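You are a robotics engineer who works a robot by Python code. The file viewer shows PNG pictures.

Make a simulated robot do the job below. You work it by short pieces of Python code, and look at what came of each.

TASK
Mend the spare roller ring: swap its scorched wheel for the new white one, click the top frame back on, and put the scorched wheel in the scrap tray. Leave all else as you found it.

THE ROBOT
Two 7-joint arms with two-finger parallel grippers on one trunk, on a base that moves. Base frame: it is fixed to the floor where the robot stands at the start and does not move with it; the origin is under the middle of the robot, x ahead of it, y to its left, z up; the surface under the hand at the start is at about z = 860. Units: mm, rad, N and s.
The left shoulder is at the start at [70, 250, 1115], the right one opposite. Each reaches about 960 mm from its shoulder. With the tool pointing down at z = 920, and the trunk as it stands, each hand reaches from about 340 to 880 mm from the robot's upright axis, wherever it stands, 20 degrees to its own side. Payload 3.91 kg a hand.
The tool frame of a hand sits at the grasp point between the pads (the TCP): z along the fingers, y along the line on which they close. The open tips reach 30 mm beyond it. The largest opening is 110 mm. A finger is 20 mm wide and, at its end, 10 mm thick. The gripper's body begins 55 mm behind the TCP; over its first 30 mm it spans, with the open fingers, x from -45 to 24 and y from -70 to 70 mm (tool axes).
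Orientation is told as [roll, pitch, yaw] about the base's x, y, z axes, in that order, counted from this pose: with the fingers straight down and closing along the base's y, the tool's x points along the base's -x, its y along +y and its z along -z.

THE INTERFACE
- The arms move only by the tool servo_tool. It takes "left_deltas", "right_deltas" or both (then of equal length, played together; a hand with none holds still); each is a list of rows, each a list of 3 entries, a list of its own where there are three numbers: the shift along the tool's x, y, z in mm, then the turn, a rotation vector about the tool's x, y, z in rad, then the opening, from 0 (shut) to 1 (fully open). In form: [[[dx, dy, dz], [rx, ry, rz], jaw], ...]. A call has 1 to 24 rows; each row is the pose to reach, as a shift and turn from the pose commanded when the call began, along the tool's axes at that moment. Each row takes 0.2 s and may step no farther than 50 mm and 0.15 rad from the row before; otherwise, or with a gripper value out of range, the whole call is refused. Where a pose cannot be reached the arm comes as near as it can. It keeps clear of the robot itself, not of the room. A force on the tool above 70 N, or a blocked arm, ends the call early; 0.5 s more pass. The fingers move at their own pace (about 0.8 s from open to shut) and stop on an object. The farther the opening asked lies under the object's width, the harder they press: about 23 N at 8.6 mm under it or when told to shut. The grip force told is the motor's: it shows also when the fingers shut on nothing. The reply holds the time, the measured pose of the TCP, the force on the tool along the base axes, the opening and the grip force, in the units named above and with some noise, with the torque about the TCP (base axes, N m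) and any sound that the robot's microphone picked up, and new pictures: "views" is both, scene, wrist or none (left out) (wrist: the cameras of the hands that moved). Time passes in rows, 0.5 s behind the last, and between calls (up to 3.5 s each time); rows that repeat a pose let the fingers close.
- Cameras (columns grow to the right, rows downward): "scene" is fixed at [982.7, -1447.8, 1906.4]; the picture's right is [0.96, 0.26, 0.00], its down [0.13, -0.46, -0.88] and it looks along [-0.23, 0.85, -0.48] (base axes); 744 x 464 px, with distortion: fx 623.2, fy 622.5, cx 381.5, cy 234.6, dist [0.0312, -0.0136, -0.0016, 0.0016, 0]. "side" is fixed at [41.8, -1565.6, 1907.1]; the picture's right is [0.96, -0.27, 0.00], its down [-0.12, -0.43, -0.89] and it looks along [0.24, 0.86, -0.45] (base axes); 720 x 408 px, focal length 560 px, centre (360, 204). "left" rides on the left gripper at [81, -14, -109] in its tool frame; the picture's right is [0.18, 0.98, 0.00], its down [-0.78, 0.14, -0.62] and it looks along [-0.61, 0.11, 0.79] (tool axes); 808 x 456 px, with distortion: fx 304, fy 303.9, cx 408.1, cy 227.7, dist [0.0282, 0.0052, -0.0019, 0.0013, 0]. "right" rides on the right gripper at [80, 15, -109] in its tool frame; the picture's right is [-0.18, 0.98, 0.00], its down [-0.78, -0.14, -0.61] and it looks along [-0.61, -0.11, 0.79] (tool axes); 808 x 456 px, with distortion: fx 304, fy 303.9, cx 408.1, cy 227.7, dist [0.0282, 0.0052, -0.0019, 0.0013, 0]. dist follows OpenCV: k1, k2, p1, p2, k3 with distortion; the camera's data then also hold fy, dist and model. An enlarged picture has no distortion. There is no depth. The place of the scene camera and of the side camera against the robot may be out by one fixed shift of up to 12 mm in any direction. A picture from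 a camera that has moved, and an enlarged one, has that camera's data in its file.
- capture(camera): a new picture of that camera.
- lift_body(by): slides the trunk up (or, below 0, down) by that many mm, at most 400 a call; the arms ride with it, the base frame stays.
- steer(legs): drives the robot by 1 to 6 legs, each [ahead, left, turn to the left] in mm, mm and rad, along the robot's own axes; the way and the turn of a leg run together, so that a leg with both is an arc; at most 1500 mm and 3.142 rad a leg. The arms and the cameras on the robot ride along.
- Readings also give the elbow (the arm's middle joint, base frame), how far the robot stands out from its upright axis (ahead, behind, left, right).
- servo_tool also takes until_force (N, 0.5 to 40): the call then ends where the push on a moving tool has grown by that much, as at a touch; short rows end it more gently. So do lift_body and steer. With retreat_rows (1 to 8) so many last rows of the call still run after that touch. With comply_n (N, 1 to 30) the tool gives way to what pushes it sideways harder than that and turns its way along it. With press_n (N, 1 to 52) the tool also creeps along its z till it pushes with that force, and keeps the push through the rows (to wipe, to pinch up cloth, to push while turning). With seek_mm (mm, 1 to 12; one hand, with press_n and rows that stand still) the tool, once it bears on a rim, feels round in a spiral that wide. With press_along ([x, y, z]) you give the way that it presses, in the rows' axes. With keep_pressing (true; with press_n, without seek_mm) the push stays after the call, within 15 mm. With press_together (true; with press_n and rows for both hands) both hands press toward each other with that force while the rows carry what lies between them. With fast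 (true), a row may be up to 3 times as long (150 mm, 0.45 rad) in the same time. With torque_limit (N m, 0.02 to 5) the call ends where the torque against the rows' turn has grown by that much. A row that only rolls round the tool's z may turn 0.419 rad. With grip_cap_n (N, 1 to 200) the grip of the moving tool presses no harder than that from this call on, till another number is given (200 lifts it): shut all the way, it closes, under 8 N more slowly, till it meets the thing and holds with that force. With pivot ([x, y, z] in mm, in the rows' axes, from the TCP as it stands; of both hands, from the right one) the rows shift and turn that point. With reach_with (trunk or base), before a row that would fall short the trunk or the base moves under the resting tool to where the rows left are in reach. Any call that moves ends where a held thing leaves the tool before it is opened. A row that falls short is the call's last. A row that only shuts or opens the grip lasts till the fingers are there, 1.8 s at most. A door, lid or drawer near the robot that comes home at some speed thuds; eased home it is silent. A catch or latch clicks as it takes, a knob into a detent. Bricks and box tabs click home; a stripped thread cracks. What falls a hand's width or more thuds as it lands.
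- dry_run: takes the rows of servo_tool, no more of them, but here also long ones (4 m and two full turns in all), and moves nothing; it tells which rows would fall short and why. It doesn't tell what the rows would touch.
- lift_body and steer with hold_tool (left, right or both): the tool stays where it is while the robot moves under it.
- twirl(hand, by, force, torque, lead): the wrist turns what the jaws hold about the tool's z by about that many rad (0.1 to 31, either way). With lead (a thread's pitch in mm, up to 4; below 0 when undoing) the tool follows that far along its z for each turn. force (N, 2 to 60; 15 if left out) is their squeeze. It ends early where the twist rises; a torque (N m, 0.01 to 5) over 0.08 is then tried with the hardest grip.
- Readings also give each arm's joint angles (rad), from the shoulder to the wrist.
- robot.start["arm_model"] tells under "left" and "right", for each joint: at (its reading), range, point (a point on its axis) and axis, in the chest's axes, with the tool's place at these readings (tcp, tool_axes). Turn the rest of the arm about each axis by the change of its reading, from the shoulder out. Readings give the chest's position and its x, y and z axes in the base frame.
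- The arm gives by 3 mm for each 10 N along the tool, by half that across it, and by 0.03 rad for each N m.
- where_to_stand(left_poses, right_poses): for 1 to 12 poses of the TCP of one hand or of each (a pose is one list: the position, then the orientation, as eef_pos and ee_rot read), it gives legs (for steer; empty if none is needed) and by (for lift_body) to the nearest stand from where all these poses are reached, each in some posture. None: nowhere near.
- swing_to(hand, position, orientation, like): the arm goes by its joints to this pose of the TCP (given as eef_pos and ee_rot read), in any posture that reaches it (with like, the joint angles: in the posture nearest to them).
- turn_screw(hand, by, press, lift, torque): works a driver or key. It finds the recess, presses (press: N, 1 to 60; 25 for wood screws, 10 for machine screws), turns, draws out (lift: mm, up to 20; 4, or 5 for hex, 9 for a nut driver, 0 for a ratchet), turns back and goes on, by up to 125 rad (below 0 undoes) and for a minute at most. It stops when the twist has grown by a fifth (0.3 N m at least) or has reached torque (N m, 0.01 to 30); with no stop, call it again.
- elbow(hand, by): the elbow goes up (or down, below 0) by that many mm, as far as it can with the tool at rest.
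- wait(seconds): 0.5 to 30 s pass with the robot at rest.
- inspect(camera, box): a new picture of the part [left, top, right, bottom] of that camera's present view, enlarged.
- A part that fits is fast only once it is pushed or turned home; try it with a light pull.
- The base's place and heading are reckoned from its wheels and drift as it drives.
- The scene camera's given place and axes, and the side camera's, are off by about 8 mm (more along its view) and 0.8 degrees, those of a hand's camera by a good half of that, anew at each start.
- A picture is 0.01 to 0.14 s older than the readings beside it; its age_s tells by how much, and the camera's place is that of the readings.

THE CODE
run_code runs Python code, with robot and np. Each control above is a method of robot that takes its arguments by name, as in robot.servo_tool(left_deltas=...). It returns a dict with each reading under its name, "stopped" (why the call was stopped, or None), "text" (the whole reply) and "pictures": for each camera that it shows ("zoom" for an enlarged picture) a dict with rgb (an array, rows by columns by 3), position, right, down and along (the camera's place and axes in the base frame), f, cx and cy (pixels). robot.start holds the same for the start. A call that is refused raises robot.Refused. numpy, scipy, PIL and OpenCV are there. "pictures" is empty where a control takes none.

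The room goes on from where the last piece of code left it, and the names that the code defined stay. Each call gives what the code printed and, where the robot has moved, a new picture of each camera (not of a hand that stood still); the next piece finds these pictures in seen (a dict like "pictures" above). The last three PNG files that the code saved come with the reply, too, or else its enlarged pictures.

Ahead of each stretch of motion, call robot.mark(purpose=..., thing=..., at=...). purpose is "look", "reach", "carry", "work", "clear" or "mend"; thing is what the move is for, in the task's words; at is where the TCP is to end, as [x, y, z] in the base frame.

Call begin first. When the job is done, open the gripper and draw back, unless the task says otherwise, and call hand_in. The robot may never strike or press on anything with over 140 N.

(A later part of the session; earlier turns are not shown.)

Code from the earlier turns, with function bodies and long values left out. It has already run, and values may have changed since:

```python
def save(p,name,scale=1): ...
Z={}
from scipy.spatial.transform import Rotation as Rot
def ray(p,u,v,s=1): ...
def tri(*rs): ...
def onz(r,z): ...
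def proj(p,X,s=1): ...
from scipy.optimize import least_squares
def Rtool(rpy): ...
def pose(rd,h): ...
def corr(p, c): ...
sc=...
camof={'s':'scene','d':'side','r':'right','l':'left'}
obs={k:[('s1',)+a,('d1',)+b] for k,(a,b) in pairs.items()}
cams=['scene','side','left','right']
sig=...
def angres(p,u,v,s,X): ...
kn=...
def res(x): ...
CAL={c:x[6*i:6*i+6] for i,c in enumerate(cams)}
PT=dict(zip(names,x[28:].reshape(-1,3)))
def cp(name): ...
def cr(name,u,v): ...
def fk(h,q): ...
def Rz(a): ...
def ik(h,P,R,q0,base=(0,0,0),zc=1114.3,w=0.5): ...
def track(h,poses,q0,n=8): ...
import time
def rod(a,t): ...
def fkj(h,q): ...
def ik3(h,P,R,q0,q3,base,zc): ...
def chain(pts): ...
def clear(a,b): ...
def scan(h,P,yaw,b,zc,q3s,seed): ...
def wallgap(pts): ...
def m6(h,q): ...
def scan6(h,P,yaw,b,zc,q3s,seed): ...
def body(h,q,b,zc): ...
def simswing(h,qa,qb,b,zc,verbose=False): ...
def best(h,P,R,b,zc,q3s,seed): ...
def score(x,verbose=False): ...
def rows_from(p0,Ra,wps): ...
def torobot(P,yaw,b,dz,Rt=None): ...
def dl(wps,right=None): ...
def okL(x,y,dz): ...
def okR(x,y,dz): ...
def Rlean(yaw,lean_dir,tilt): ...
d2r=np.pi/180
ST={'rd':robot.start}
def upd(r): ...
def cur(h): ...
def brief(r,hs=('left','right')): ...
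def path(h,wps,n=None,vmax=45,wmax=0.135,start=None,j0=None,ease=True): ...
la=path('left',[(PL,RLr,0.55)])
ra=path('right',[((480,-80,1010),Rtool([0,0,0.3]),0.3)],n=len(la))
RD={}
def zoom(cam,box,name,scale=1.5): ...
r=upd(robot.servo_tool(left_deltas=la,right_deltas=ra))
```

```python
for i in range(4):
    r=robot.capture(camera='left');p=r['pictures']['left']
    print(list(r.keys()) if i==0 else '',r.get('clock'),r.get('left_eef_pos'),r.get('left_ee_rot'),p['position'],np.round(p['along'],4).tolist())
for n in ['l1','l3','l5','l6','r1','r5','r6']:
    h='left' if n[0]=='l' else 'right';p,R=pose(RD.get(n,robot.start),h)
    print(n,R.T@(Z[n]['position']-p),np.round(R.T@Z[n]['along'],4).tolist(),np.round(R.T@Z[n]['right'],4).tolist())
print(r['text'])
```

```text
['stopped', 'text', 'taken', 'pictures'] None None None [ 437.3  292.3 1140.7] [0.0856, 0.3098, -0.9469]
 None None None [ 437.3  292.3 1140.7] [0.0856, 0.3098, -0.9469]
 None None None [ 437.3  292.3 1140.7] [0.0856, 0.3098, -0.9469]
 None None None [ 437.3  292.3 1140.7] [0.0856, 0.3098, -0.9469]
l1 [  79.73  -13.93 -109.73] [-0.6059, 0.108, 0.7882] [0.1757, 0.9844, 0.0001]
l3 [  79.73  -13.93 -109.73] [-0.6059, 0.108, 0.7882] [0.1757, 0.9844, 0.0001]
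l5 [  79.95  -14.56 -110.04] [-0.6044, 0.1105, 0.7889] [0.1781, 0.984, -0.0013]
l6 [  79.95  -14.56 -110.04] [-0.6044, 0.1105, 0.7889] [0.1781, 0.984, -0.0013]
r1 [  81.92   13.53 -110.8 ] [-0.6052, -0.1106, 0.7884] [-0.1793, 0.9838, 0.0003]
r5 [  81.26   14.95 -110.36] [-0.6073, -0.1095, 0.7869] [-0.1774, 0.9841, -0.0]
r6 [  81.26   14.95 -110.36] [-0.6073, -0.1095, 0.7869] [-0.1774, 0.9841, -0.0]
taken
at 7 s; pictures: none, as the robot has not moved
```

```python
obs['T_near'].append(('r5',79,151))
obs['T_Bnear']+= [('l5',774,303),('s12',216,599)]
obs['B_far']+=[('s12',295,216),('d12',136,268)]
obs['T_far'].append(('s12',203,190)) if False else None
obs['black']=[('l6',425,310),('r6',644,266),('s4',901,585)]
obs['washer']=[('r6',803,547),('s6',887,569)]
obs['B_nr']=[('s12',1061,606),('r6',1003,565)]
obs['T_Bnr']=[('s12',1060,640),('r6',967,532)]
obs['B_fr']=[('s12',1063,251),('d12',806,130)]
obs['green'].append(('r5',722,493))
kn+= [('s11',593,398,'left',(1,1)),('s11',672,407,'left',(-1,1)),
 ('l5',298,111,'left',(1,-1)),('l5',296,246,'left',(-1,-1)),('l5',821,198,'left',(1,1)),('l5',779,332,'left',(-1,1)),
 ('r5',680,398,'right',(1,-1)),('r5',963,354,'right',(1,1)),
 ('s12',169,293,'left',(1,1)),('s12',213,294,'left',(-1,1)),('d12',437,303,'left',(1,1)),('d12',461,299,'left',(-1,1))]
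def runBA():
    global CAL,PT,FG
    names=list(obs)
    X0=np.array([tri(*[cr(a,u,v) for a,u,v in obs[k]])[0] for k in names])
    used=set(a for k in names for a,_,_ in obs[k])|set(k[0] for k in kn)
    def res(x,show=False):
        C={c:x[6*i:6*i+6] for i,c in enumerate(cams)}; zT,fw,fg,fz=x[24:28]; X=x[28:].reshape(-1,3)
        P={a:corr(Z[a],C[camof[a[0]]]) for a in used}
        r=[C[c]/sig[c] for c in cams]
        r.append([(zT-860)/4,(fw-9.7)/.3,(fg)/.7,(fz-30)/1])
        for k,Xk in zip(names,X):
            for a,u,v in obs[k]:
                dist=np.linalg.norm(Xk-P[a]['position']);mmpx=dist/(P[a]['f']*sc[a])
                e=angres(P[a],u,v,sc[a],Xk);r.append(e/np.hypot(2,(0.8 if a[0] in 'lr' else 0)/mmpx))
                if show and np.abs(e*mmpx).max()>1.2: print(k,a,e*mmpx)
            if k.startswith('T_'): r.append([(Xk[2]-zT)/0.7])
        for a,u,v,h,(sx,sy) in kn:
            rd=RD.get(a,robot.start);p,R=pose(rd,h);Xk=p+R@[sx*fw,sy*(rd[h+'_width']/2+fg),fz]
            dist=np.linalg.norm(Xk-P[a]['position']);mmpx=dist/(P[a]['f']*sc[a])
            e=angres(P[a],u,v,sc[a],Xk);r.append(e/np.hypot(2,0.8/mmpx))
            if show: print('kn',a,sx,sy,e*mmpx)
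        return np.concatenate(r)
    sol=least_squares(res,np.r_[np.concatenate([CAL[c] for c in cams]),860,9.7,0,30,X0.ravel()],loss='soft_l1',x_scale='jac')
    x=sol.x;print(sol.cost);res(x,True)
    CAL={c:x[6*i:6*i+6] for i,c in enumerate(cams)};FG=x[24:28]
    for c in cams: print(c,CAL[c][:3],CAL[c][3:]*1000)
    print(FG);PT=dict(zip(names,x[28:].reshape(-1,3)))
    for k in names: print(k,PT[k])
runBA()
```

```text
32.98721376574339
green r5 [-1.36  1.28]
blue1 r2 [0.13 1.94]
bt1 r2 [ 3.44 -0.31]
kn s4 1 1 [ 0.74 -0.23]
kn s4 -1 1 [ 0.66 -0.06]
kn r3 1 1 [0.09 0.28]
kn r3 -1 1 [ 0.11 -0.17]
kn r3 1 -1 [1.02 0.31]
kn r3 -1 -1 [1.31 0.35]
kn l3 1 -1 [-0.14 -0.26]
kn l3 -1 -1 [-0.   -0.07]
kn l3 1 1 [ 0.12 -0.21]
kn l3 -1 1 [ 0.01 -0.1 ]
kn d6 1 1 [2.49 0.09]
kn s11 1 1 [-0.13  0.17]
kn s11 -1 1 [-0.03  0.22]
kn l5 1 -1 [0.46 0.1 ]
kn l5 -1 -1 [-0.05  1.04]
kn l5 1 1 [0.06 0.08]
kn l5 -1 1 [ 0.05 -0.36]
kn r5 1 -1 [-0.77 -0.3 ]
kn r5 1 1 [-1.5  -0.29]
kn s12 1 1 [-2.42 -0.65]
kn s12 -1 1 [-0.46  0.22]
kn d12 1 1 [-0.49  0.2 ]
kn d12 -1 1 [ 0.01 -0.03]
scene [10.74 11.91 15.  ] [ 15.03   0.61 -11.99]
side [10.39 -3.67 -6.44] [-4.26 -6.69  3.39]
left [6.06 1.8  1.49] [ 0.31 -2.92 -3.74]
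right [ 1.06 -1.8   7.56] [ 4.73 -0.33 -3.19]
[860.77   9.6    0.31  28.64]
hubtop [515.08 529.32 895.69]
scorch_a(outer,-y..) [579.56 431.6  885.52]
scorch_b [602.9  452.62 884.75]
scorch_c [582.73 475.27 885.25]
scorch_d [558.7  455.45 886.08]
scorch_a_bot [579.68 432.74 872.55]
far_1 [537.23 644.05 884.24]
far_2 [566.97 631.96 885.92]
far_3 [557.26 601.32 885.71]
far_4 [527.09 614.15 884.19]
T_near [ 500.48 -233.71  860.37]
T_nearR [ 977.31 -141.43  860.7 ]
T_far [320.83 662.89 860.41]
green [558.44 -96.41 878.24]
B_far [363.37 626.49 872.14]
T_Bfar [363.56 627.01 860.69]
T_Bnear [412.33 382.86 861.18]
T_greyc [762.35  90.55 861.94]
blue1 [747.38 -83.53 867.73]
blue2 [ 772.89 -131.89  866.81]
blue3 [ 821.29 -106.4   867.34]
bt1 [763.22 -88.58 882.  ]
bt2 [ 777.74 -116.26  881.69]
bt3 [ 805.82 -101.52  881.76]
bt4 [791.16 -73.57 881.73]
black [548.82 206.14 898.54]
washer [650.36 346.96 882.42]
B_nr [661.29 431.02 872.7 ]
T_Bnr [661.33 431.95 860.67]
B_fr [612.14 676.56 871.05]
at 7 s; pictures: none, as the robot has not moved
```

```python
robot.mark(purpose='reach',thing='top frame of the roller ring',at=[503,522,1010])
r=upd(robot.steer(legs=[[196.7,31.4,0.33]]));brief(r)
p=robot.capture(camera='left')['pictures']['left'];save(p,'L.png')
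p=robot.capture(camera='right')['pictures']['right'];save(p,'R.png')
```

```text
stopped: None clock 9.3 base [185.3, 58.0, 0.33] chest [194.6, 64.1, 1236.0]
left [ 506.3  522.1 1009.8] [0.007, 0.346, 1.266] F [0.0, -0.5, 0.1] T [0.0, 0.01, -0.01] w 61.2 g 0.0 
    q [2.187, -0.339, 2.445, 2.044, 1.073, 1.129, 2.864] elbow [514.2, 312.2, 1442.6]
right [ 667.5  141.4 1011.6] [0.003, 0.0, 0.629] F [0.0, 0.4, -0.3] T [0.0, 0.01, 0.02] w 33.3 g 0.0 
    q [1.562, 0.562, -1.648, 2.039, -1.618, 1.497, -1.965] elbow [730.6, -225.0, 1230.1]
[]
at 9 s; pictures: scene, right, left, side, L.png, R.png
```

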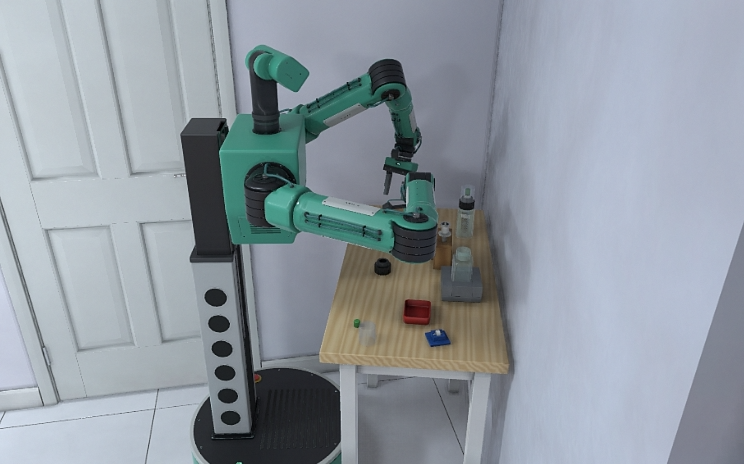

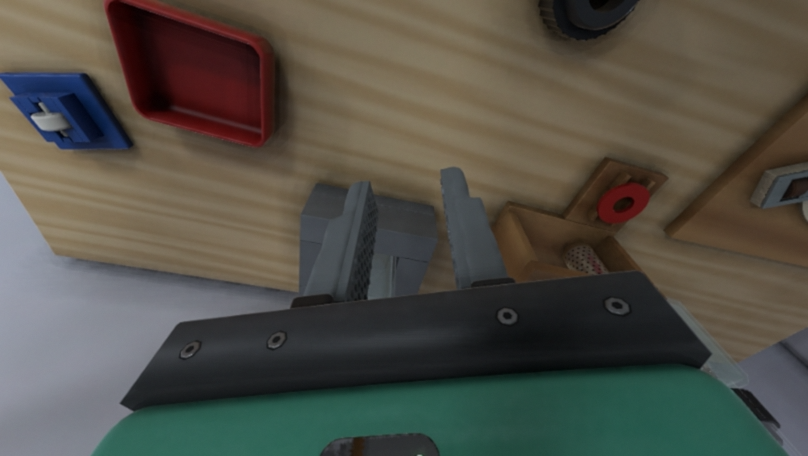

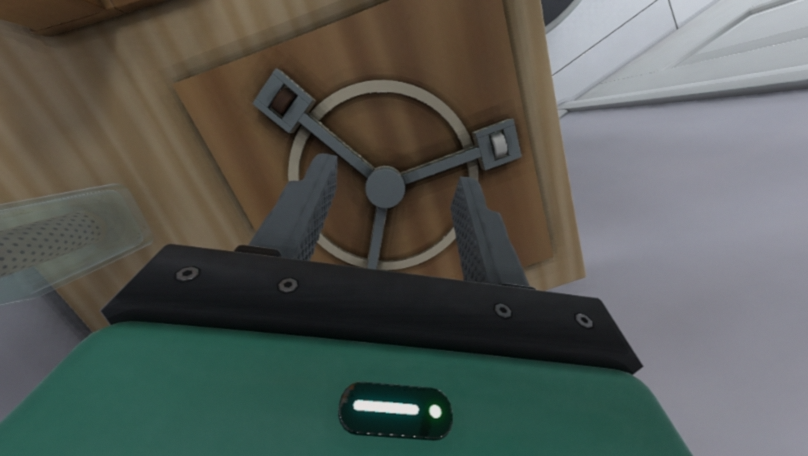

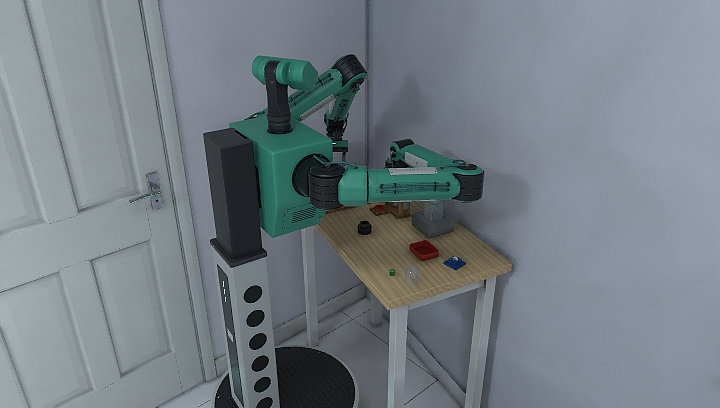

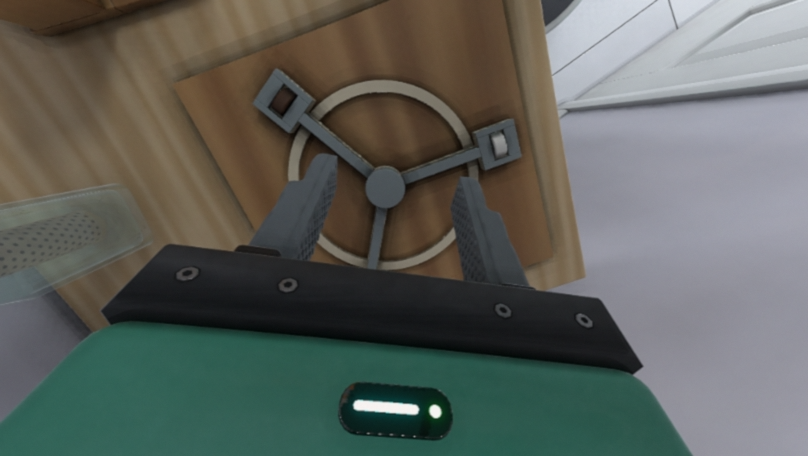

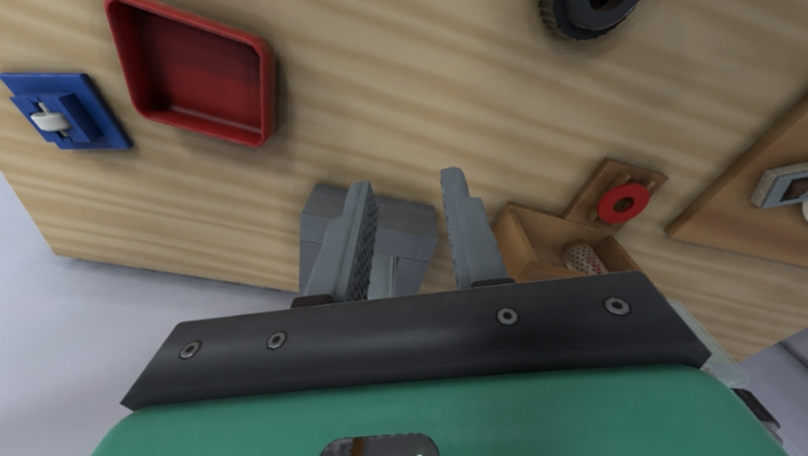

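```python
zoom('left',[235,55,415,215],'l7',1.4)
zoom('left',[350,100,540,220],'l8',1.4)
zoom('left',[160,0,600,300],'l9',1.4)
```

```text
at 9 s; pictures: l7.png, l8.png, l9.png
```

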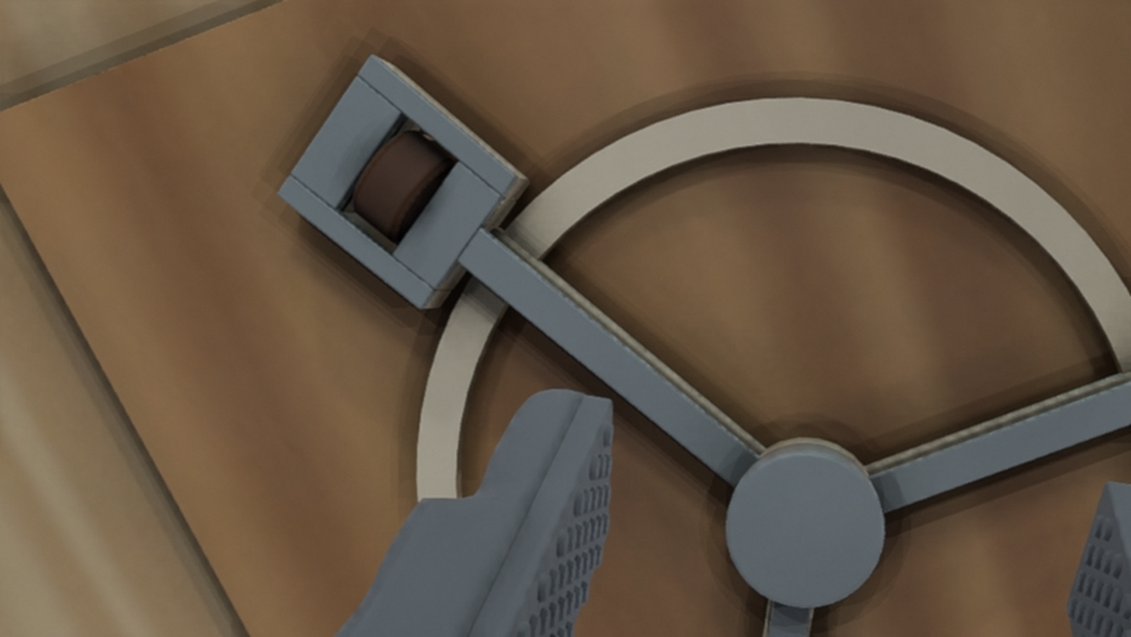

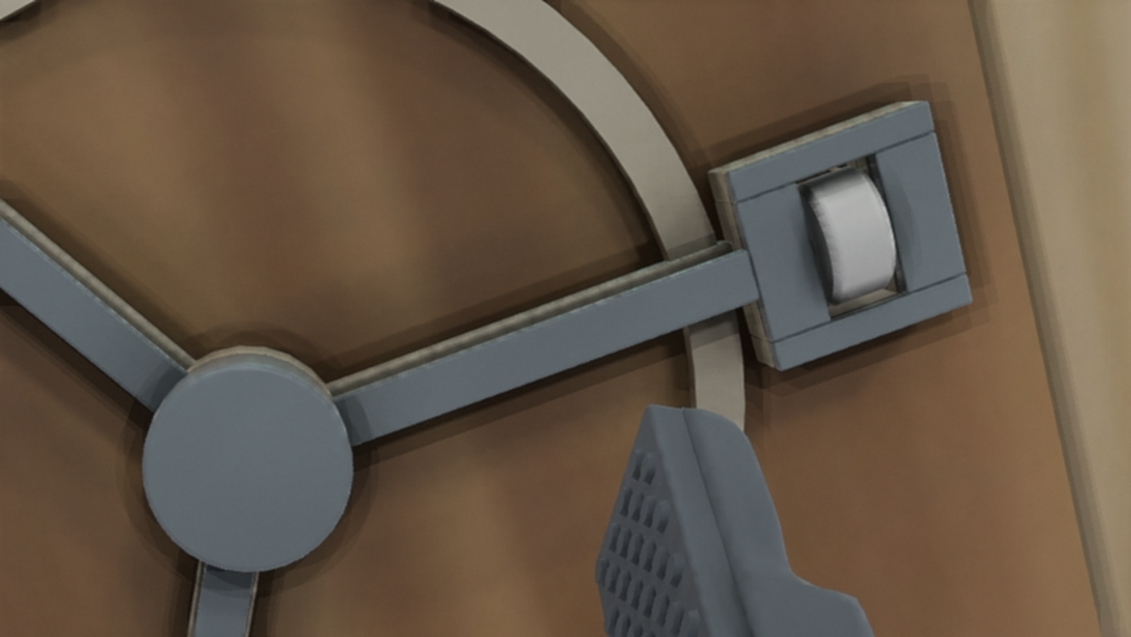

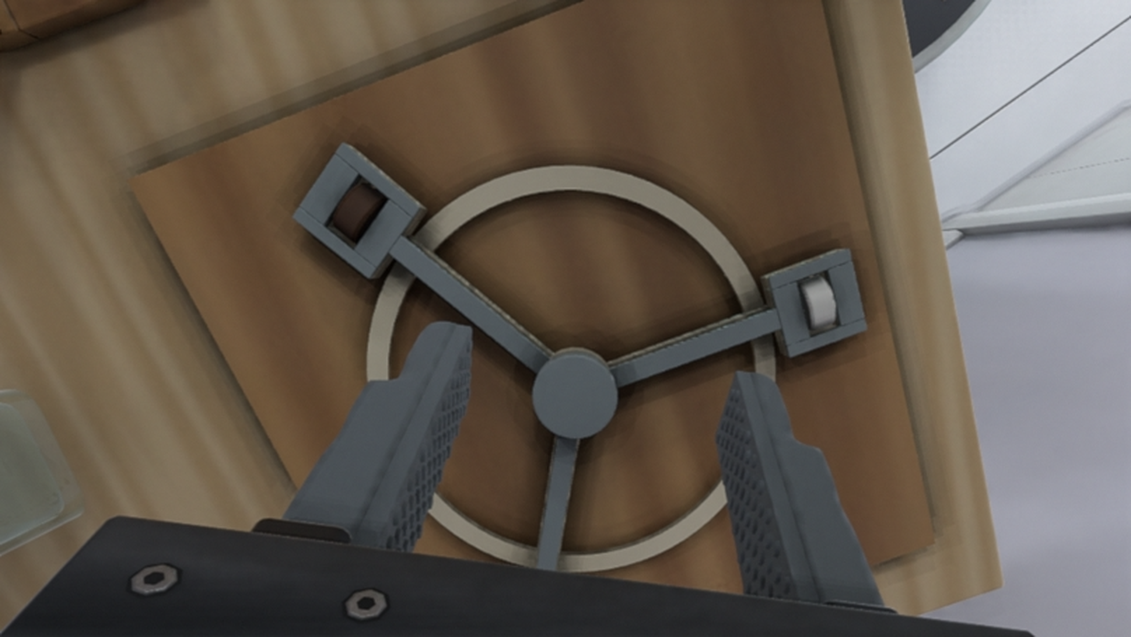

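```python
zoom('right',[0,60,150,165],'r7',1.4)
zoom('right',[560,120,808,260],'r8',1.4)
zoom('right',[0,0,330,270],'r9',1.4)
```

```text
at 9 s; pictures: r7.png, r8.png, r9.png
```

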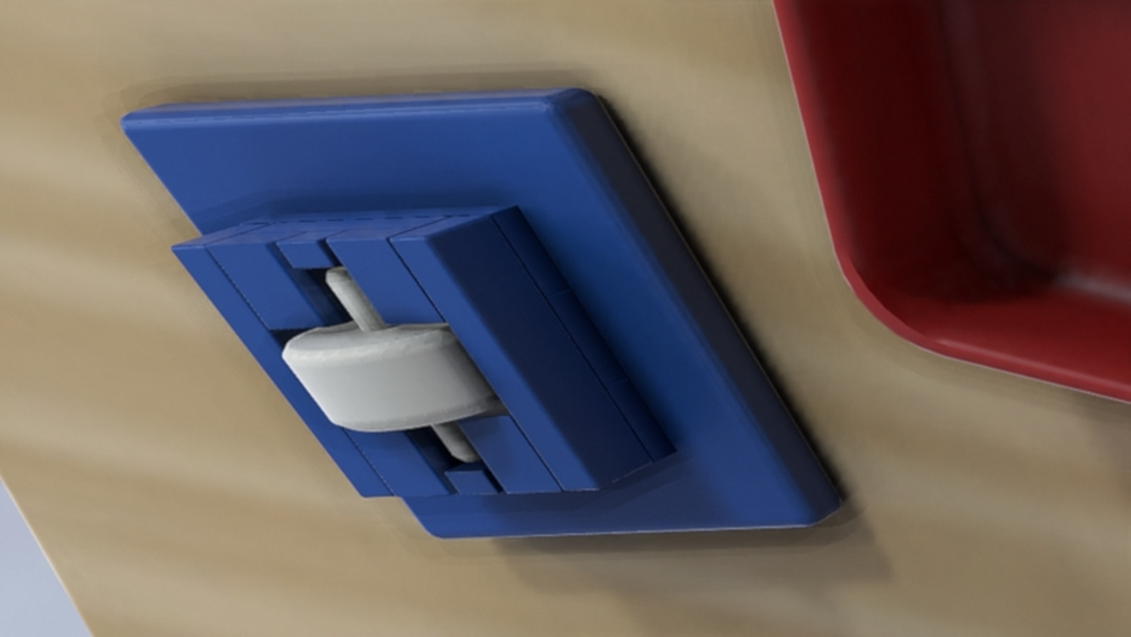

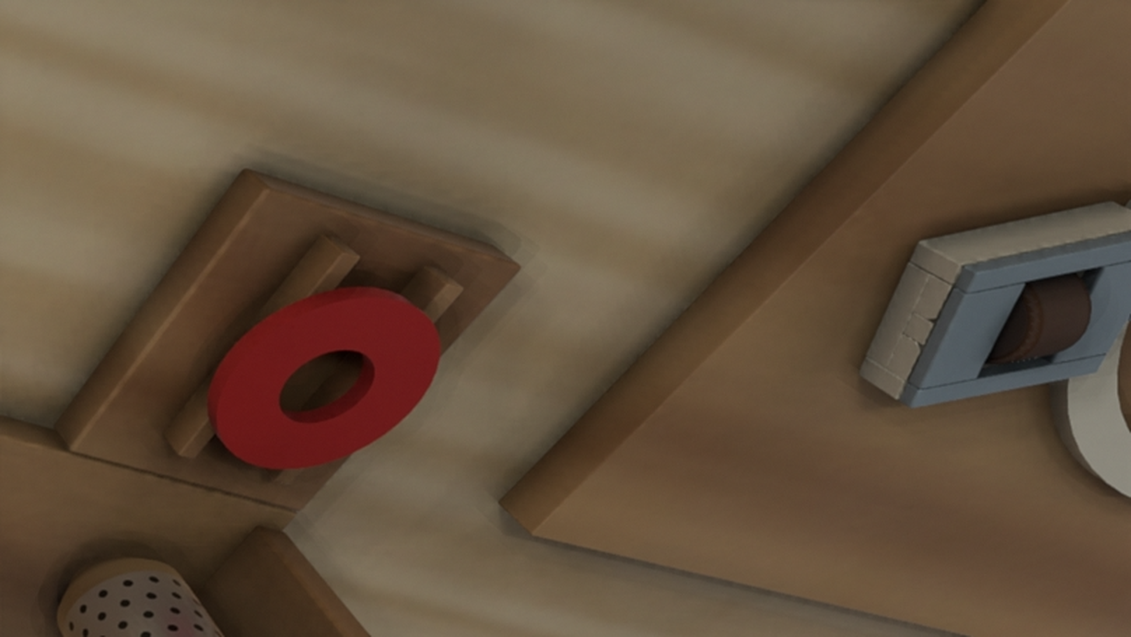

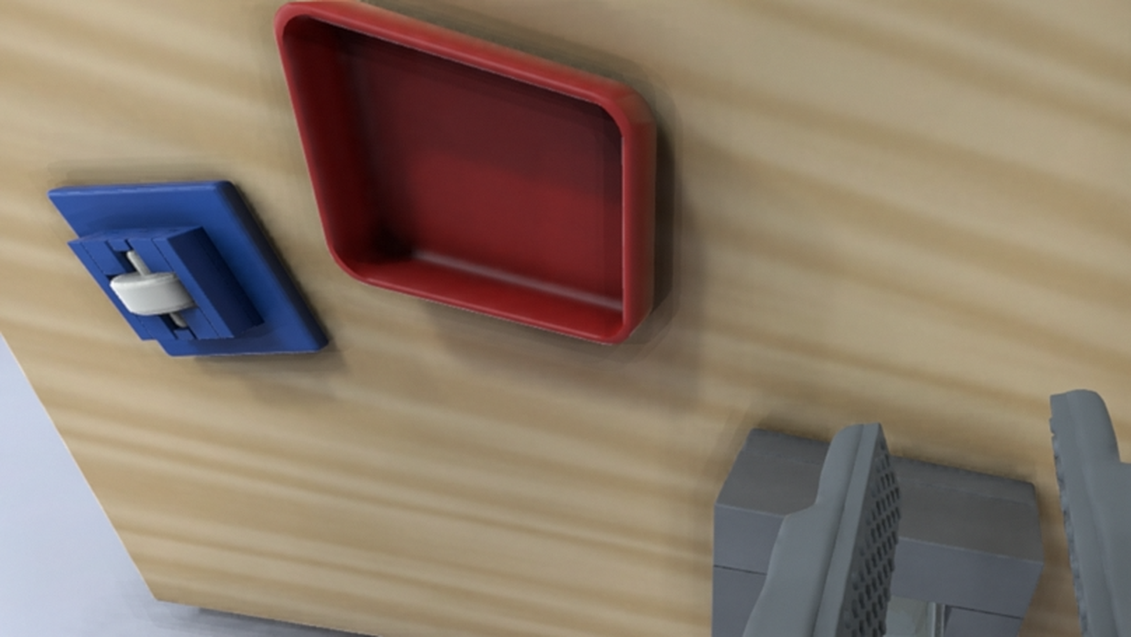

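```python
for k,l in {'scorch_a(outer,-y..)':[('l7',372,55),('r8',966,271)],'scorch_b':[('l7',279,191),('r8',913,407)],'scorch_c':[('l7',421,308)],'scorch_d':[('l7',519,181)],
 'scorch_a_bot':[('r8',919,241)],'hubtop':[('l7',805,528),('l8',248,466)],
 'p3a':[('l8',928,101),('d1',133,461)],'p3b':[('l8',972,302),('d1',82,403)],'p3c':[('l8',781,369),('d1',210,378)],'p3d':[('l8',724,176),('d1',261,431)],
 'B_nr':[('l9',132,177),('r8',533,535)],'T_Bnr':[('r8',499,499)],'B_far':[('l9',935,543)],'T_far':[('l9',1002,586)],'washer':[('r8',327,383)],
 'bt1':[('r7',426,237)],'bt2':[('r7',171,247)],'bt3':[('r7',362,497)],'bt4':[('r7',598,491)],'T_nearR':[('r9',157,599)],'T_greyc':[('r9',752,428)]}.items():
    obs.setdefault(k,[]).extend(l)
obs['bt1']=[o for o in obs['bt1'] if o[0]!='r2']; obs['blue1']=[o for o in obs['blue1'] if o[0]!='r2']; obs['green']=[o for o in obs['green'] if o[0]!='r5']
kn=[k for k in kn if k[0]!='d6' and not (k[0]=='s12' and k[4]==(1,1))]
kn+=[('l7',612,399,'left',(1,-1)),('l8',648,405,'left',(1,1)),('l8',595,580,'left',(-1,1))]
STOP={}; DR=np.zeros(3)
def stopkey(a): return (a[0],RD.get(a,robot.start)['clock'])
def movep(p,t,Rm,c):
    q=dict(p);q['position']=Rm@(p['position']-c)+c+t
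    for k in('right','down','along'): q[k]=Rm@p[k]
    return q
def campose(a,C,dr,stp):
    p=corr(Z[a],C[camof[a[0]]])
    if a[0] in 'lr':
        e=stp.get(stopkey(a))
        if e is not None: p=movep(p,e[:3],Rot.from_rotvec(e[3:]).as_matrix(),p['position'])
        if stopkey(a)[1]<8: p=movep(p,np.r_[dr[:2],0],Rz(dr[2]),np.zeros(3))
    return p
def cp(a): return campose(a,CAL,DR,STOP)
TOFF={'left':np.array([81,-14,-109.]),'right':np.array([80,15,-109.])}
# tool pose implied by a hand picture's nominal camera data
TA={h:np.mean([pose(RD.get(n,robot.start),h)[1].T@np.stack([Z[n]['right'],Z[n]['down'],Z[n]['along']],1) for n in ns],0) for h,ns in {'left':['l1','l5','l7'],'right':['r1','r5','r7']}.items()}
for h,ns in {'left':['l1','l5','l7'],'right':['r1','r5','r7']}.items():
    print(h,[pose(RD.get(n,robot.start),h)[1].T@(Z[n]['position']-pose(RD.get(n,robot.start),h)[0]) for n in ns])
def runBA(show=True):
    global CAL,PT,FG,DR,STOP
    names=list(obs)
    X0=np.array([PT[k] if k in PT else tri(*[cr(a,u,v) for a,u,v in obs[k]])[0] for k in names])
    used=set(a for k in names for a,_,_ in obs[k])|set(k[0] for k in kn)
    stops=sorted(set(stopkey(a) for a in used if a[0] in 'lr'));ns=6*len(stops)
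    def un(x): return {c:x[6*i:6*i+6] for i,c in enumerate(cams)},x[24:28],x[28:31],{s:x[31+6*i:37+6*i] for i,s in enumerate(stops)},x[31+ns:].reshape(-1,3)
    def res(x,show=False):
        C,(zT,fw,fg,fz),dr,stp,X=un(x)
        P={a:campose(a,C,dr,stp) for a in used}
        r=[C[c]/sig[c] for c in cams]+[stp[s]/[.6,.6,.6,.0015,.0015,.0015] for s in stops]
        r.append([(zT-860)/4,(fw-9.7)/.3,(fg)/.7,(fz-29.5)/.7]);r.append(dr/[6,6,.01])
        for k,Xk in zip(names,X):
            for a,u,v in obs[k]:
                mmpx=np.linalg.norm(Xk-P[a]['position'])/(P[a]['f']*sc[a])
                e=angres(P[a],u,v,sc[a],Xk);r.append(e/np.hypot(1.5,0.25/mmpx))
                if show and np.abs(e*mmpx).max()>0.8: print(k,a,e*mmpx)
            if k.startswith('T_'): r.append([(Xk[2]-zT)/0.7])
        for a,u,v,h,(sx,sy) in kn:
            rd=RD.get(a,robot.start);loc=np.array([sx*fw,sy*(rd[h+'_width']/2+fg),fz])
            if a[0] in 'lr':
                pp=dict(Z[a]);pp['position']=TOFF[h];pp['right'],pp['down'],pp['along']=TA[h].T;pp=corr(pp,C[h]);Xk=loc;s_=0.3
            else:
                p,R=pose(rd,h);Xk=p+R@loc;pp=P[a];s_=1.0
                if rd['clock']<8: Xk=Rz(dr[2])@Xk+np.r_[dr[:2],0]
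            mmpx=np.linalg.norm(Xk-pp['position'])/(pp['f']*sc[a])
            e=angres(pp,u,v,sc[a],Xk);r.append(e/np.hypot(1.5,s_/mmpx))
            if show and np.abs(e*mmpx).max()>0.6: print('kn',a,sx,sy,e*mmpx)
        return np.concatenate(r)
    x0=np.r_[np.concatenate([CAL[c] for c in cams]),FG,DR,np.concatenate([STOP.get(s,np.zeros(6)) for s in stops]),X0.ravel()]
    sol=least_squares(res,x0,loss='soft_l1',x_scale='jac',max_nfev=25)
    print(sol.cost);res(sol.x,show);CAL,FG,DR,STOP,X=un(sol.x)
    for c in cams: print(c,CAL[c][:3],CAL[c][3:]*1000)
    print(FG,DR*[1,1,1000]);PT=dict(zip(names,X))
    for s in stops: print(s,STOP[s][:3],STOP[s][3:]*1000)
    for k in names: print(k,PT[k])
t0=time.time();runBA();print(time.time()-t0)
```

```text
left [array([  79.73,  -13.93, -109.73]), array([  79.95,  -14.56, -110.04]), array([  80.14,  -16.14, -109.2 ])]
right [array([  81.92,   13.53, -110.8 ]), array([  81.26,   14.95, -110.36]), array([  80.02,   13.41, -110.26])]
42.3052992772904
scorch_a(outer,-y..) d1 [0.28 1.05]
scorch_a(outer,-y..) r8 [1.77 0.27]
T_nearR r9 [-0.37  0.92]
green r1 [0.24 0.84]
B_nr l9 [-2.18  0.48]
kn s4 1 1 [ 0.91 -0.14]
kn s4 -1 1 [0.83 0.06]
kn l5 -1 -1 [-0.39  0.99]
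kn s12 -1 1 [-1.06  0.23]
kn d12 1 1 [-0.8   0.05]
kn l8 -1 1 [ 0.02 -0.97]
scene [8.26 7.94 4.37] [ 12.78   1.66 -14.28]
side [  8.17  -1.91 -14.38] [-3.74 -5.85  0.62]
left [5.01 3.67 1.41] [ 5.12  1.   -3.04]
right [ 0.06 -2.89  6.4 ] [ 1.26 -2.71 -3.1 ]
[859.37   9.66   0.54  29.31] [-0.59 -0.75  1.71]
('l', 0.0) [-0.03 -0.08 -0.23] [-0.19  0.43  0.04]
('l', 7.1) [-0.04  0.06 -0.16] [0.12 0.11 0.01]
('l', 9.3) [-0.06 -0.11  0.83] [-0.04  0.03 -0.16]
('r', 0.0) [ 0.28  0.48 -0.04] [ 0.68 -0.14  0.68]
('r', 7.1) [-0.27 -0.32 -0.04] [-0.12  0.35  0.03]
('r', 9.3) [ 0.01  0.14 -0.1 ] [-0.12 -0.29 -1.15]
hubtop [514.73 530.46 894.53]
scorch_a(outer,-y..) [579.88 433.62 883.33]
scorch_b [602.97 454.28 883.87]
scorch_c [582.62 478.34 883.17]
scorch_d [558.46 458.3  884.03]
scorch_a_bot [579.58 434.38 871.11]
far_1 [536.96 646.63 882.55]
far_2 [566.84 634.58 884.23]
far_3 [557.1  603.72 884.09]
far_4 [526.77 616.54 882.55]
T_near [ 500.12 -236.11  859.46]
T_nearR [ 980.06 -140.32  859.01]
T_far [319.91 663.93 858.41]
green [558.3  -98.66 877.98]
B_far [362.25 627.3  870.68]
T_Bfar [362.42 627.68 859.29]
T_Bnear [411.42 383.38 859.76]
T_greyc [763.05  89.92 861.74]
blue1 [748.33 -84.4  867.11]
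blue2 [ 773.94 -133.06  866.42]
blue3 [ 822.66 -106.96  866.64]
bt1 [764.16 -89.03 881.15]
bt2 [ 778.88 -117.    881.09]
bt3 [ 807.02 -102.19  881.19]
bt4 [792.34 -74.17 881.19]
black [548.56 206.51 897.48]
washer [650.65 348.04 881.21]
B_nr [661.59 433.02 871.26]
T_Bnr [661.51 433.38 859.19]
B_fr [612.29 679.59 869.36]
p3a [403.46 492.29 882.7 ]
p3b [397.53 523.48 883.72]
p3c [428.82 529.55 883.43]
p3d [435.49 499.   882.91]
15.143819332122803
at 9 s; pictures: none, as the robot has not moved
```

```python
def ortho(A):
    U,_,Vt=np.linalg.svd(A);return U@Vt
def implied(p,h):
    R=ortho(np.stack([p['right'],p['down'],p['along']],1)@ortho(TA[h]).T);return np.array(p['position'])-R@TOFF[h],R
def tp(h):
    return implied(robot.capture(camera=h)['pictures'][h],h)
TH=71.4*d2r;RL=Rlean(TH,TH,20*d2r);HUB=np.array([514.7,530.7,894.5])
dth=np.array([np.cos(TH),np.sin(TH),0])
TIP=np.r_[HUB[:2],884.3]-1.8*dth
GL=TIP-29.3*RL[:,2];print(GL,tp('left')[0],cur('left')[0])
rows=path('left',[(GL+[0,0,20],RL,0.45)],start=tp('left'),vmax=30)
print(len(rows),robot.dry_run(left_deltas=rows+[rows_from(*tp('left'),[(GL,RL,.45)])[0]])['text'])
robot.mark(purpose='reach',thing='top frame of the roller ring',at=GL.round().tolist())
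r=upd(robot.servo_tool(left_deltas=rows));brief(r,['left']);print(tp('left')[0])
zoom('left',[300,120,500,280],'l10',1.4);zoom('left',[130,0,330,160],'l11',1.4);zoom('left',[480,50,680,210],'l12',1.4)
```

```text
[517.32 538.49 911.83] [ 508.5   522.16 1009.64] [ 506.3  522.1 1009.8]
5 every row is in reach
stopped: None clock 11.1 base [185.2, 57.9, 0.33] chest [193.7, 63.3, 1235.9]
left [514.  537.8 932.3] [0.002, 0.347, 1.252] F [-0.3, 0.7, -0.1] T [0.01, 0.0, 0.01] w 49.1 g 0.2 
    q [2.019, -0.258, 2.487, 1.946, 1.164, 1.031, 2.805] elbow [542.8, 351.9, 1393.3]
["left joints allow a turn about the tool's z of: [5.76, -0.175]"]
[515.64 537.08 933.37]
at 11 s; pictures: scene, left, side, l10.png, l11.png, l12.png
```

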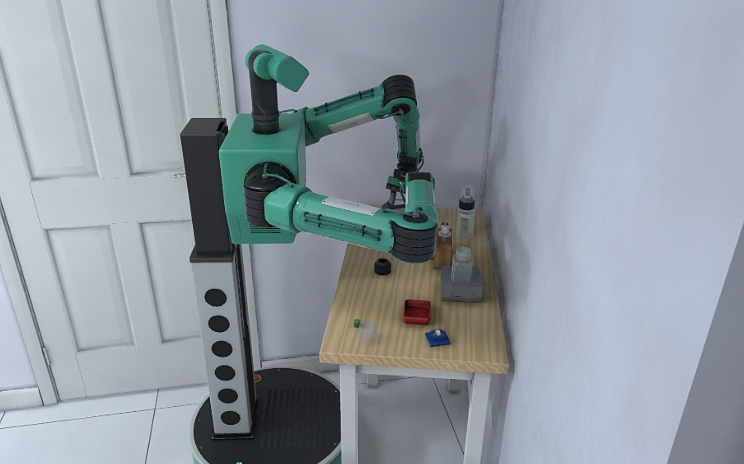

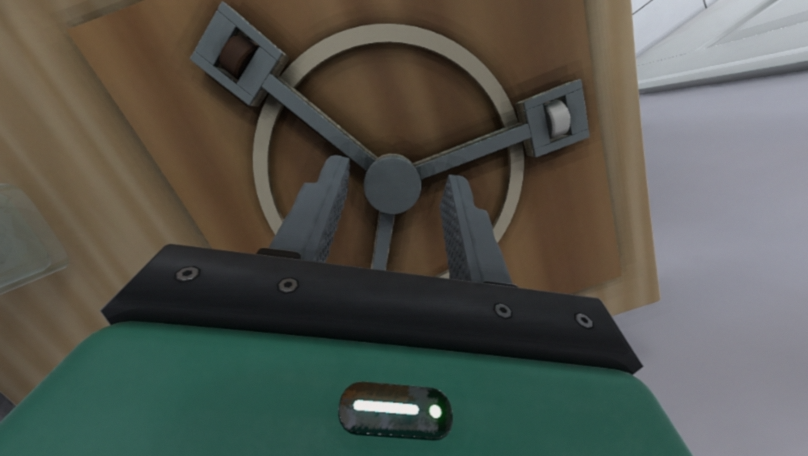

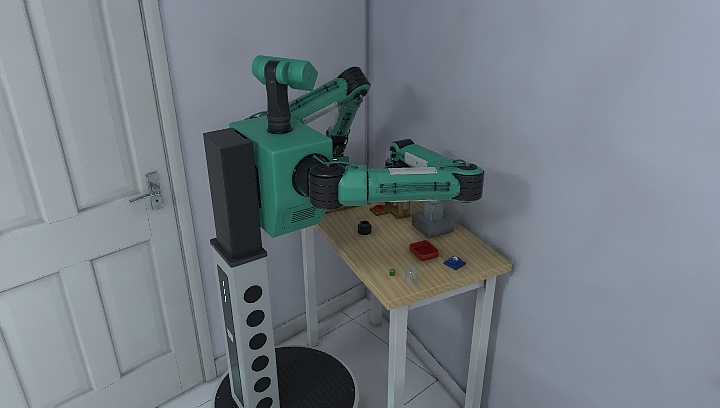

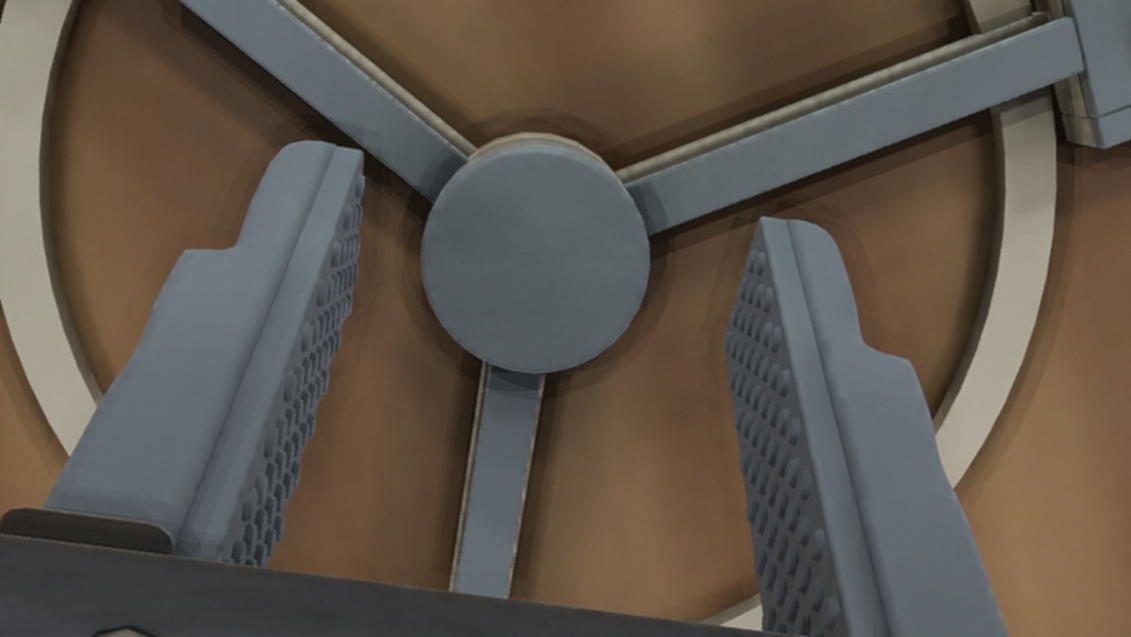

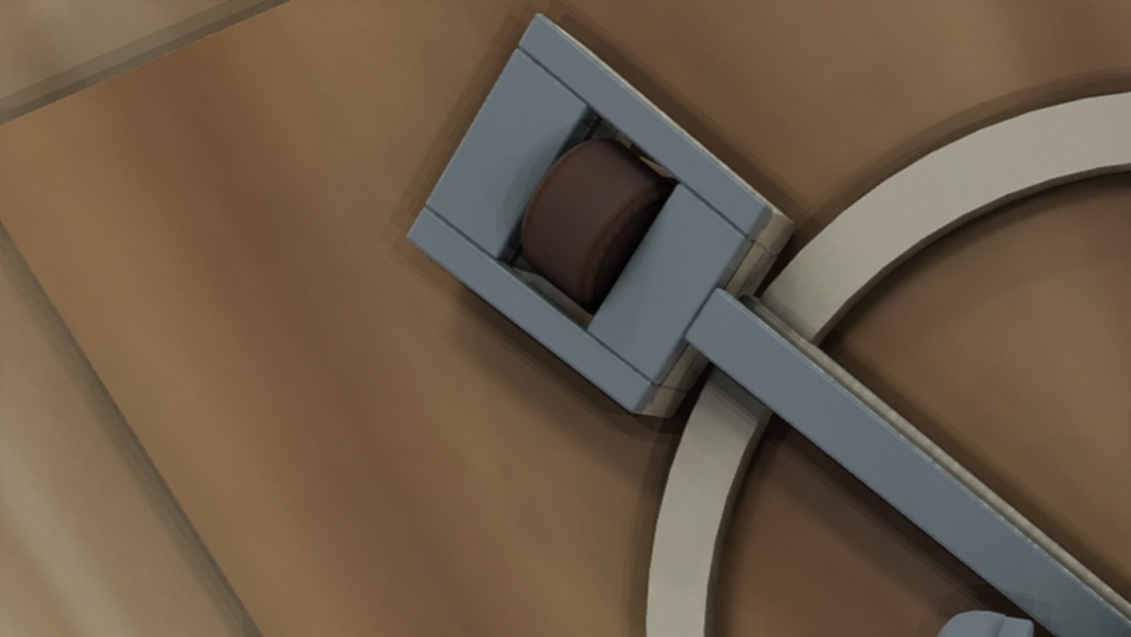

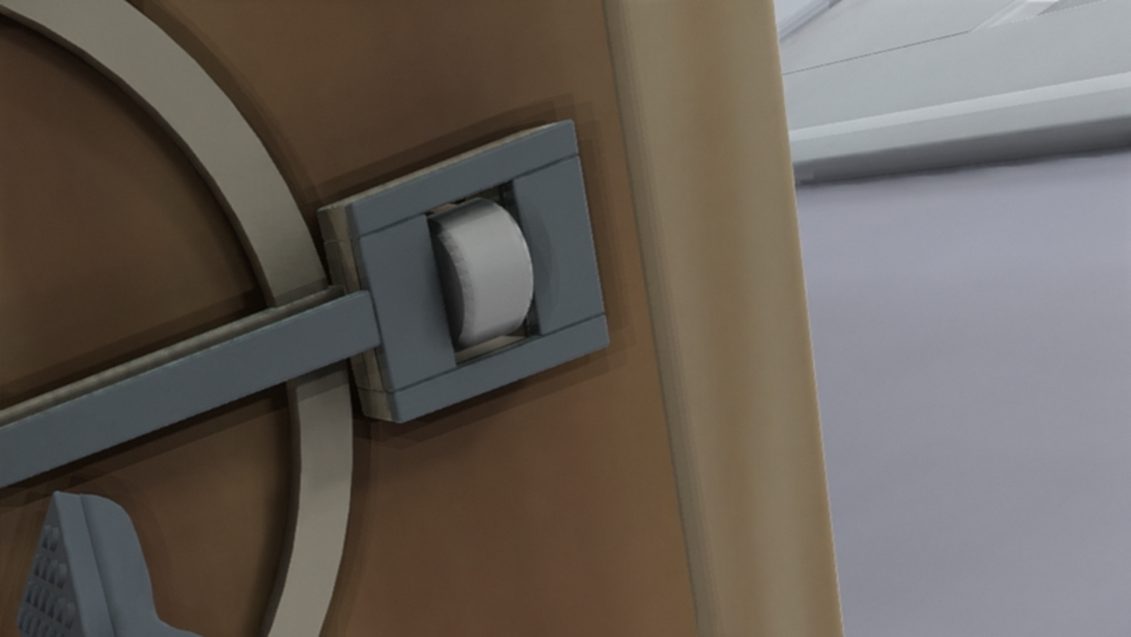

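```python
for k,l in {'scorch_a(outer,-y..)':[('l11',538,13)],'scorch_b':[('l11',406,236)],'scorch_c':[('l11',636,415)],'scorch_d':[('l11',772,210)],'hubtop':[('l10',536,257)],
 'p3a':[('l12',573,120)],'p3b':[('l12',609,346)],'p3c':[('l12',399,423)],'p3d':[('l12',348,205)]}.items(): obs[k]+=l
obs['scorch_a(outer,-y..)']=[o for o in obs['scorch_a(outer,-y..)'] if o[0]!='r8']
obs['B_nr']=[o for o in obs['B_nr'] if o[0]!='l9']
kn+=[('l10',363,151,'left',(1,-1)),('l10',760,216,'left',(1,1))]
runBA()
print([onz(cr('l10',*uv),PT['hubtop'][2]) for uv in [(421,257),(650,257),(536,141),(536,373)]])
```

```text
38.10477613066786
green r1 [0.24 0.86]
kn s4 1 1 [ 0.89 -0.06]
kn s4 -1 1 [0.83 0.16]
kn l5 -1 -1 [-0.42  1.  ]
kn s12 -1 1 [-1.07  0.33]
kn d12 1 1 [-0.84  0.12]
kn l8 -1 1 [ 0.02 -0.99]
scene [7.93 7.98 3.99] [ 12.86   1.85 -14.96]
side [  8.12  -1.17 -14.44] [-3.33 -5.8   0.13]
left [4.9  3.54 1.45] [ 4.16  1.65 -2.51]
right [ 0.12 -3.11  6.36] [-0.22 -3.06 -3.12]
[859.57   9.67   0.54  29.27] [-0.56 -0.88  1.84]
('l', 0.0) [-0.05 -0.12 -0.23] [-0.35  0.46  0.03]
('l', 7.1) [ 0.08 -0.01 -0.01] [-0.05 -0.14  0.12]
('l', 9.3) [ 0.07 -0.2   0.72] [-0.13  0.12  0.08]
('l', 11.1) [-0.18  0.12 -0.23] [ 0.26  0.3  -0.48]
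('r', 0.0) [ 0.23  0.56 -0.05] [0.77 0.03 0.78]
('r', 7.1) [-0.32 -0.29 -0.02] [-0.05  0.32 -0.15]
('r', 9.3) [ 0.05  0.11 -0.16] [-0.17 -0.5  -0.95]
hubtop [514.77 530.3  894.84]
scorch_a(outer,-y..) [579.68 433.88 884.12]
scorch_b [603.18 454.48 883.9 ]
scorch_c [582.55 478.65 883.22]
scorch_d [558.34 458.2  884.29]
scorch_a_bot [579.79 434.05 871.4 ]
far_1 [536.99 646.65 882.83]
far_2 [566.89 634.6  884.52]
far_3 [557.14 603.74 884.37]
far_4 [526.82 616.54 882.82]
T_near [ 500.3  -236.18  859.52]
T_nearR [ 980.27 -140.3   859.32]
T_far [319.99 663.93 858.59]
green [558.45 -98.69 878.06]
B_far [362.31 627.29 870.85]
T_Bfar [362.49 627.67 859.48]
T_Bnear [411.53 383.41 859.86]
T_greyc [763.2   89.92 862.  ]
blue1 [748.5  -84.35 867.29]
blue2 [ 774.12 -133.11  866.69]
blue3 [ 822.85 -106.88  866.84]
bt1 [764.33 -88.94 881.3 ]
bt2 [ 779.06 -116.91  881.24]
bt3 [ 807.2  -102.12  881.38]
bt4 [792.52 -74.1  881.38]
black [548.68 206.5  897.57]
washer [650.8  347.68 881.64]
B_nr [661.94 432.78 871.72]
T_Bnr [661.73 433.14 859.53]
B_fr [612.34 679.64 869.68]
p3a [403.52 492.3  882.88]
p3b [397.66 523.58 883.75]
p3c [428.96 529.72 883.46]
p3d [435.58 498.81 883.18]
[array([530.44, 527.56, 894.84]), array([499.02, 532.72, 894.84]), array([512.13, 514.58, 894.84]), array([517.54, 546.65, 894.84])]
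at 11 s; pictures: none, as the robot has not moved
```

```python
HUB=np.array([514.8,530.5,894.8]);TIP=np.r_[HUB[:2],884.3]-1.8*dth;GL=TIP-29.3*RL[:,2]
p0,Ra=tp('left');p0=p0+STOP[('l',11.1)][:3]
rows=rows_from(p0,Ra,[(GL+[0,0,11],RL,0.42),(GL+[0,0,4],RL,0.40),(GL,RL,0.38)])
r=upd(robot.servo_tool(left_deltas=rows,until_force=4));brief(r,['left']);p1,R1=tp('left');print(p1-GL,Rot.from_matrix(R1@RL.T).as_rotvec()*1000)
zoom('left',[300,100,500,240],'l13',1.4)
```

```text
stopped: None clock 12.7 base [185.2, 57.9, 0.33] chest [192.0, 64.0, 1236.2]
left [516.9 537.3 911.7] [-0.007, 0.354, 1.24] F [-0.3, -0.8, 0.1] T [0.01, -0.01, 0.02] w 42.3 g 0.1 
    q [1.963, -0.253, 2.487, 1.918, 1.21, 1.03, 2.773] elbow [548.4, 355.3, 1369.8]
["left joints allow a turn about the tool's z of: [5.76, -0.175]"]
[0.28 0.82 0.66] [-4.29 -4.23 -3.2 ]
at 13 s; pictures: scene, left, side, l13.png
```

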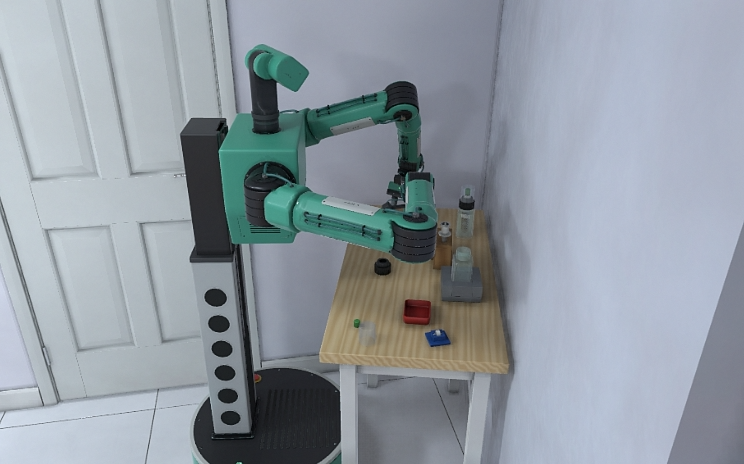

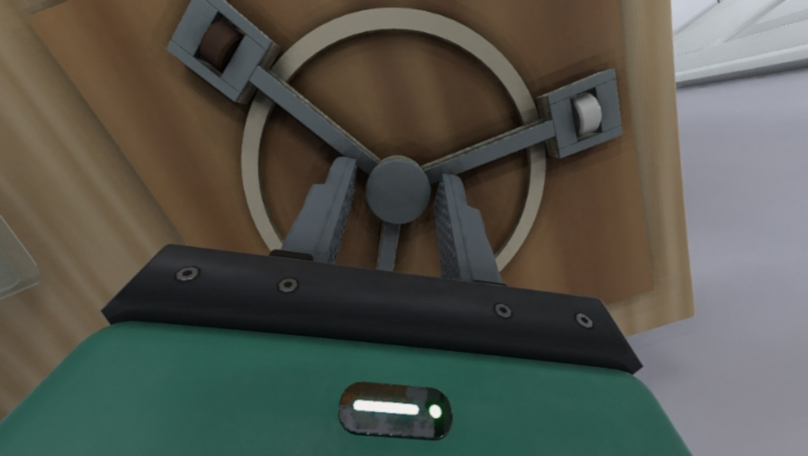

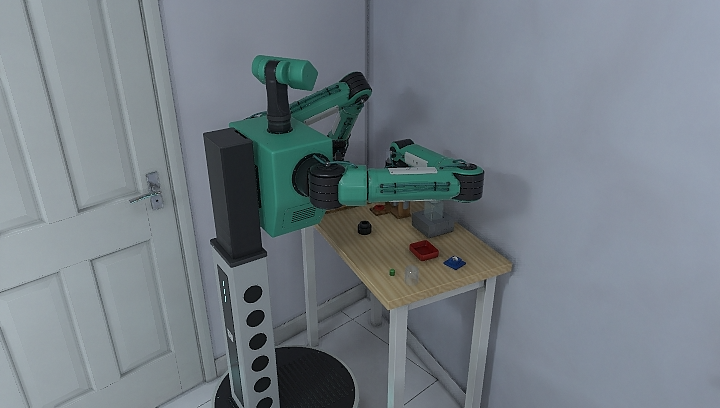

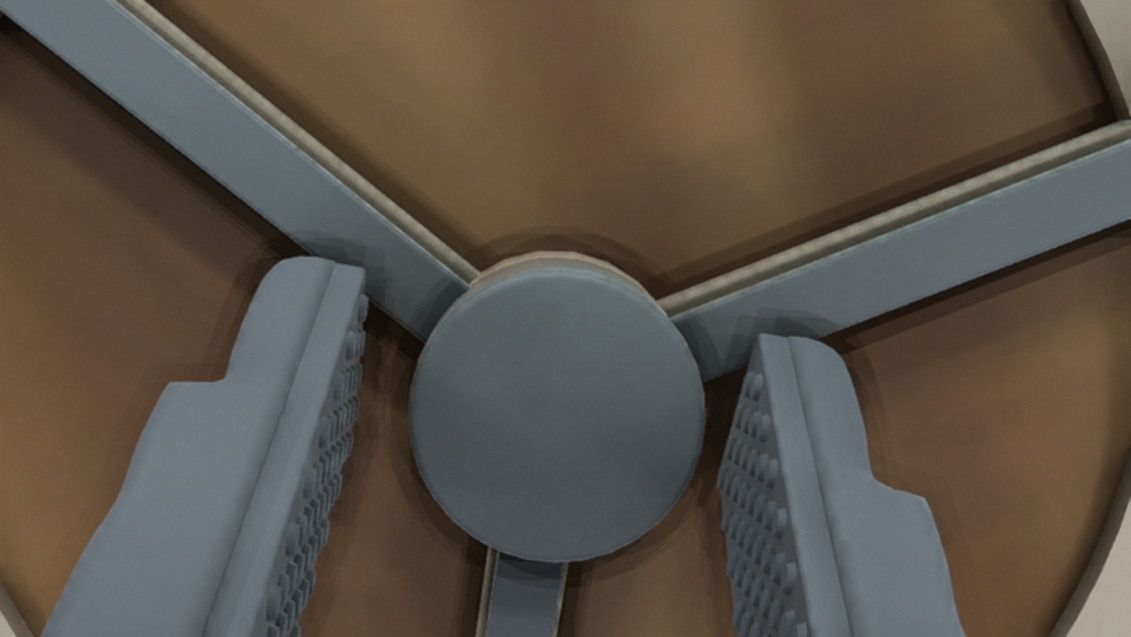

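```python
def toolcam(a):
    h='left' if a[0]=='l' else 'right'
    pp=dict(Z[a]);pp['position']=TOFF[h];pp['right'],pp['down'],pp['along']=TA[h].T;return corr(pp,CAL[h])
X=onz(cr('l13',557,413),894.8);print(X,R1.T@(X-p1))
print(proj(toolcam('l13'),[[9.67,-21.7,29.3],[9.67,21.7,29.3]],1.4))
print('tip mid',p1+29.3*R1[:,2])
```

```text
[514.64 531.64 894.8 ] [ 1.47  0.58 19.38]
[[367.44 268.64]
 [758.56 333.86]]
tip mid [514.59 529.51 884.99]
at 13 s; pictures: none, as the robot has not moved
```

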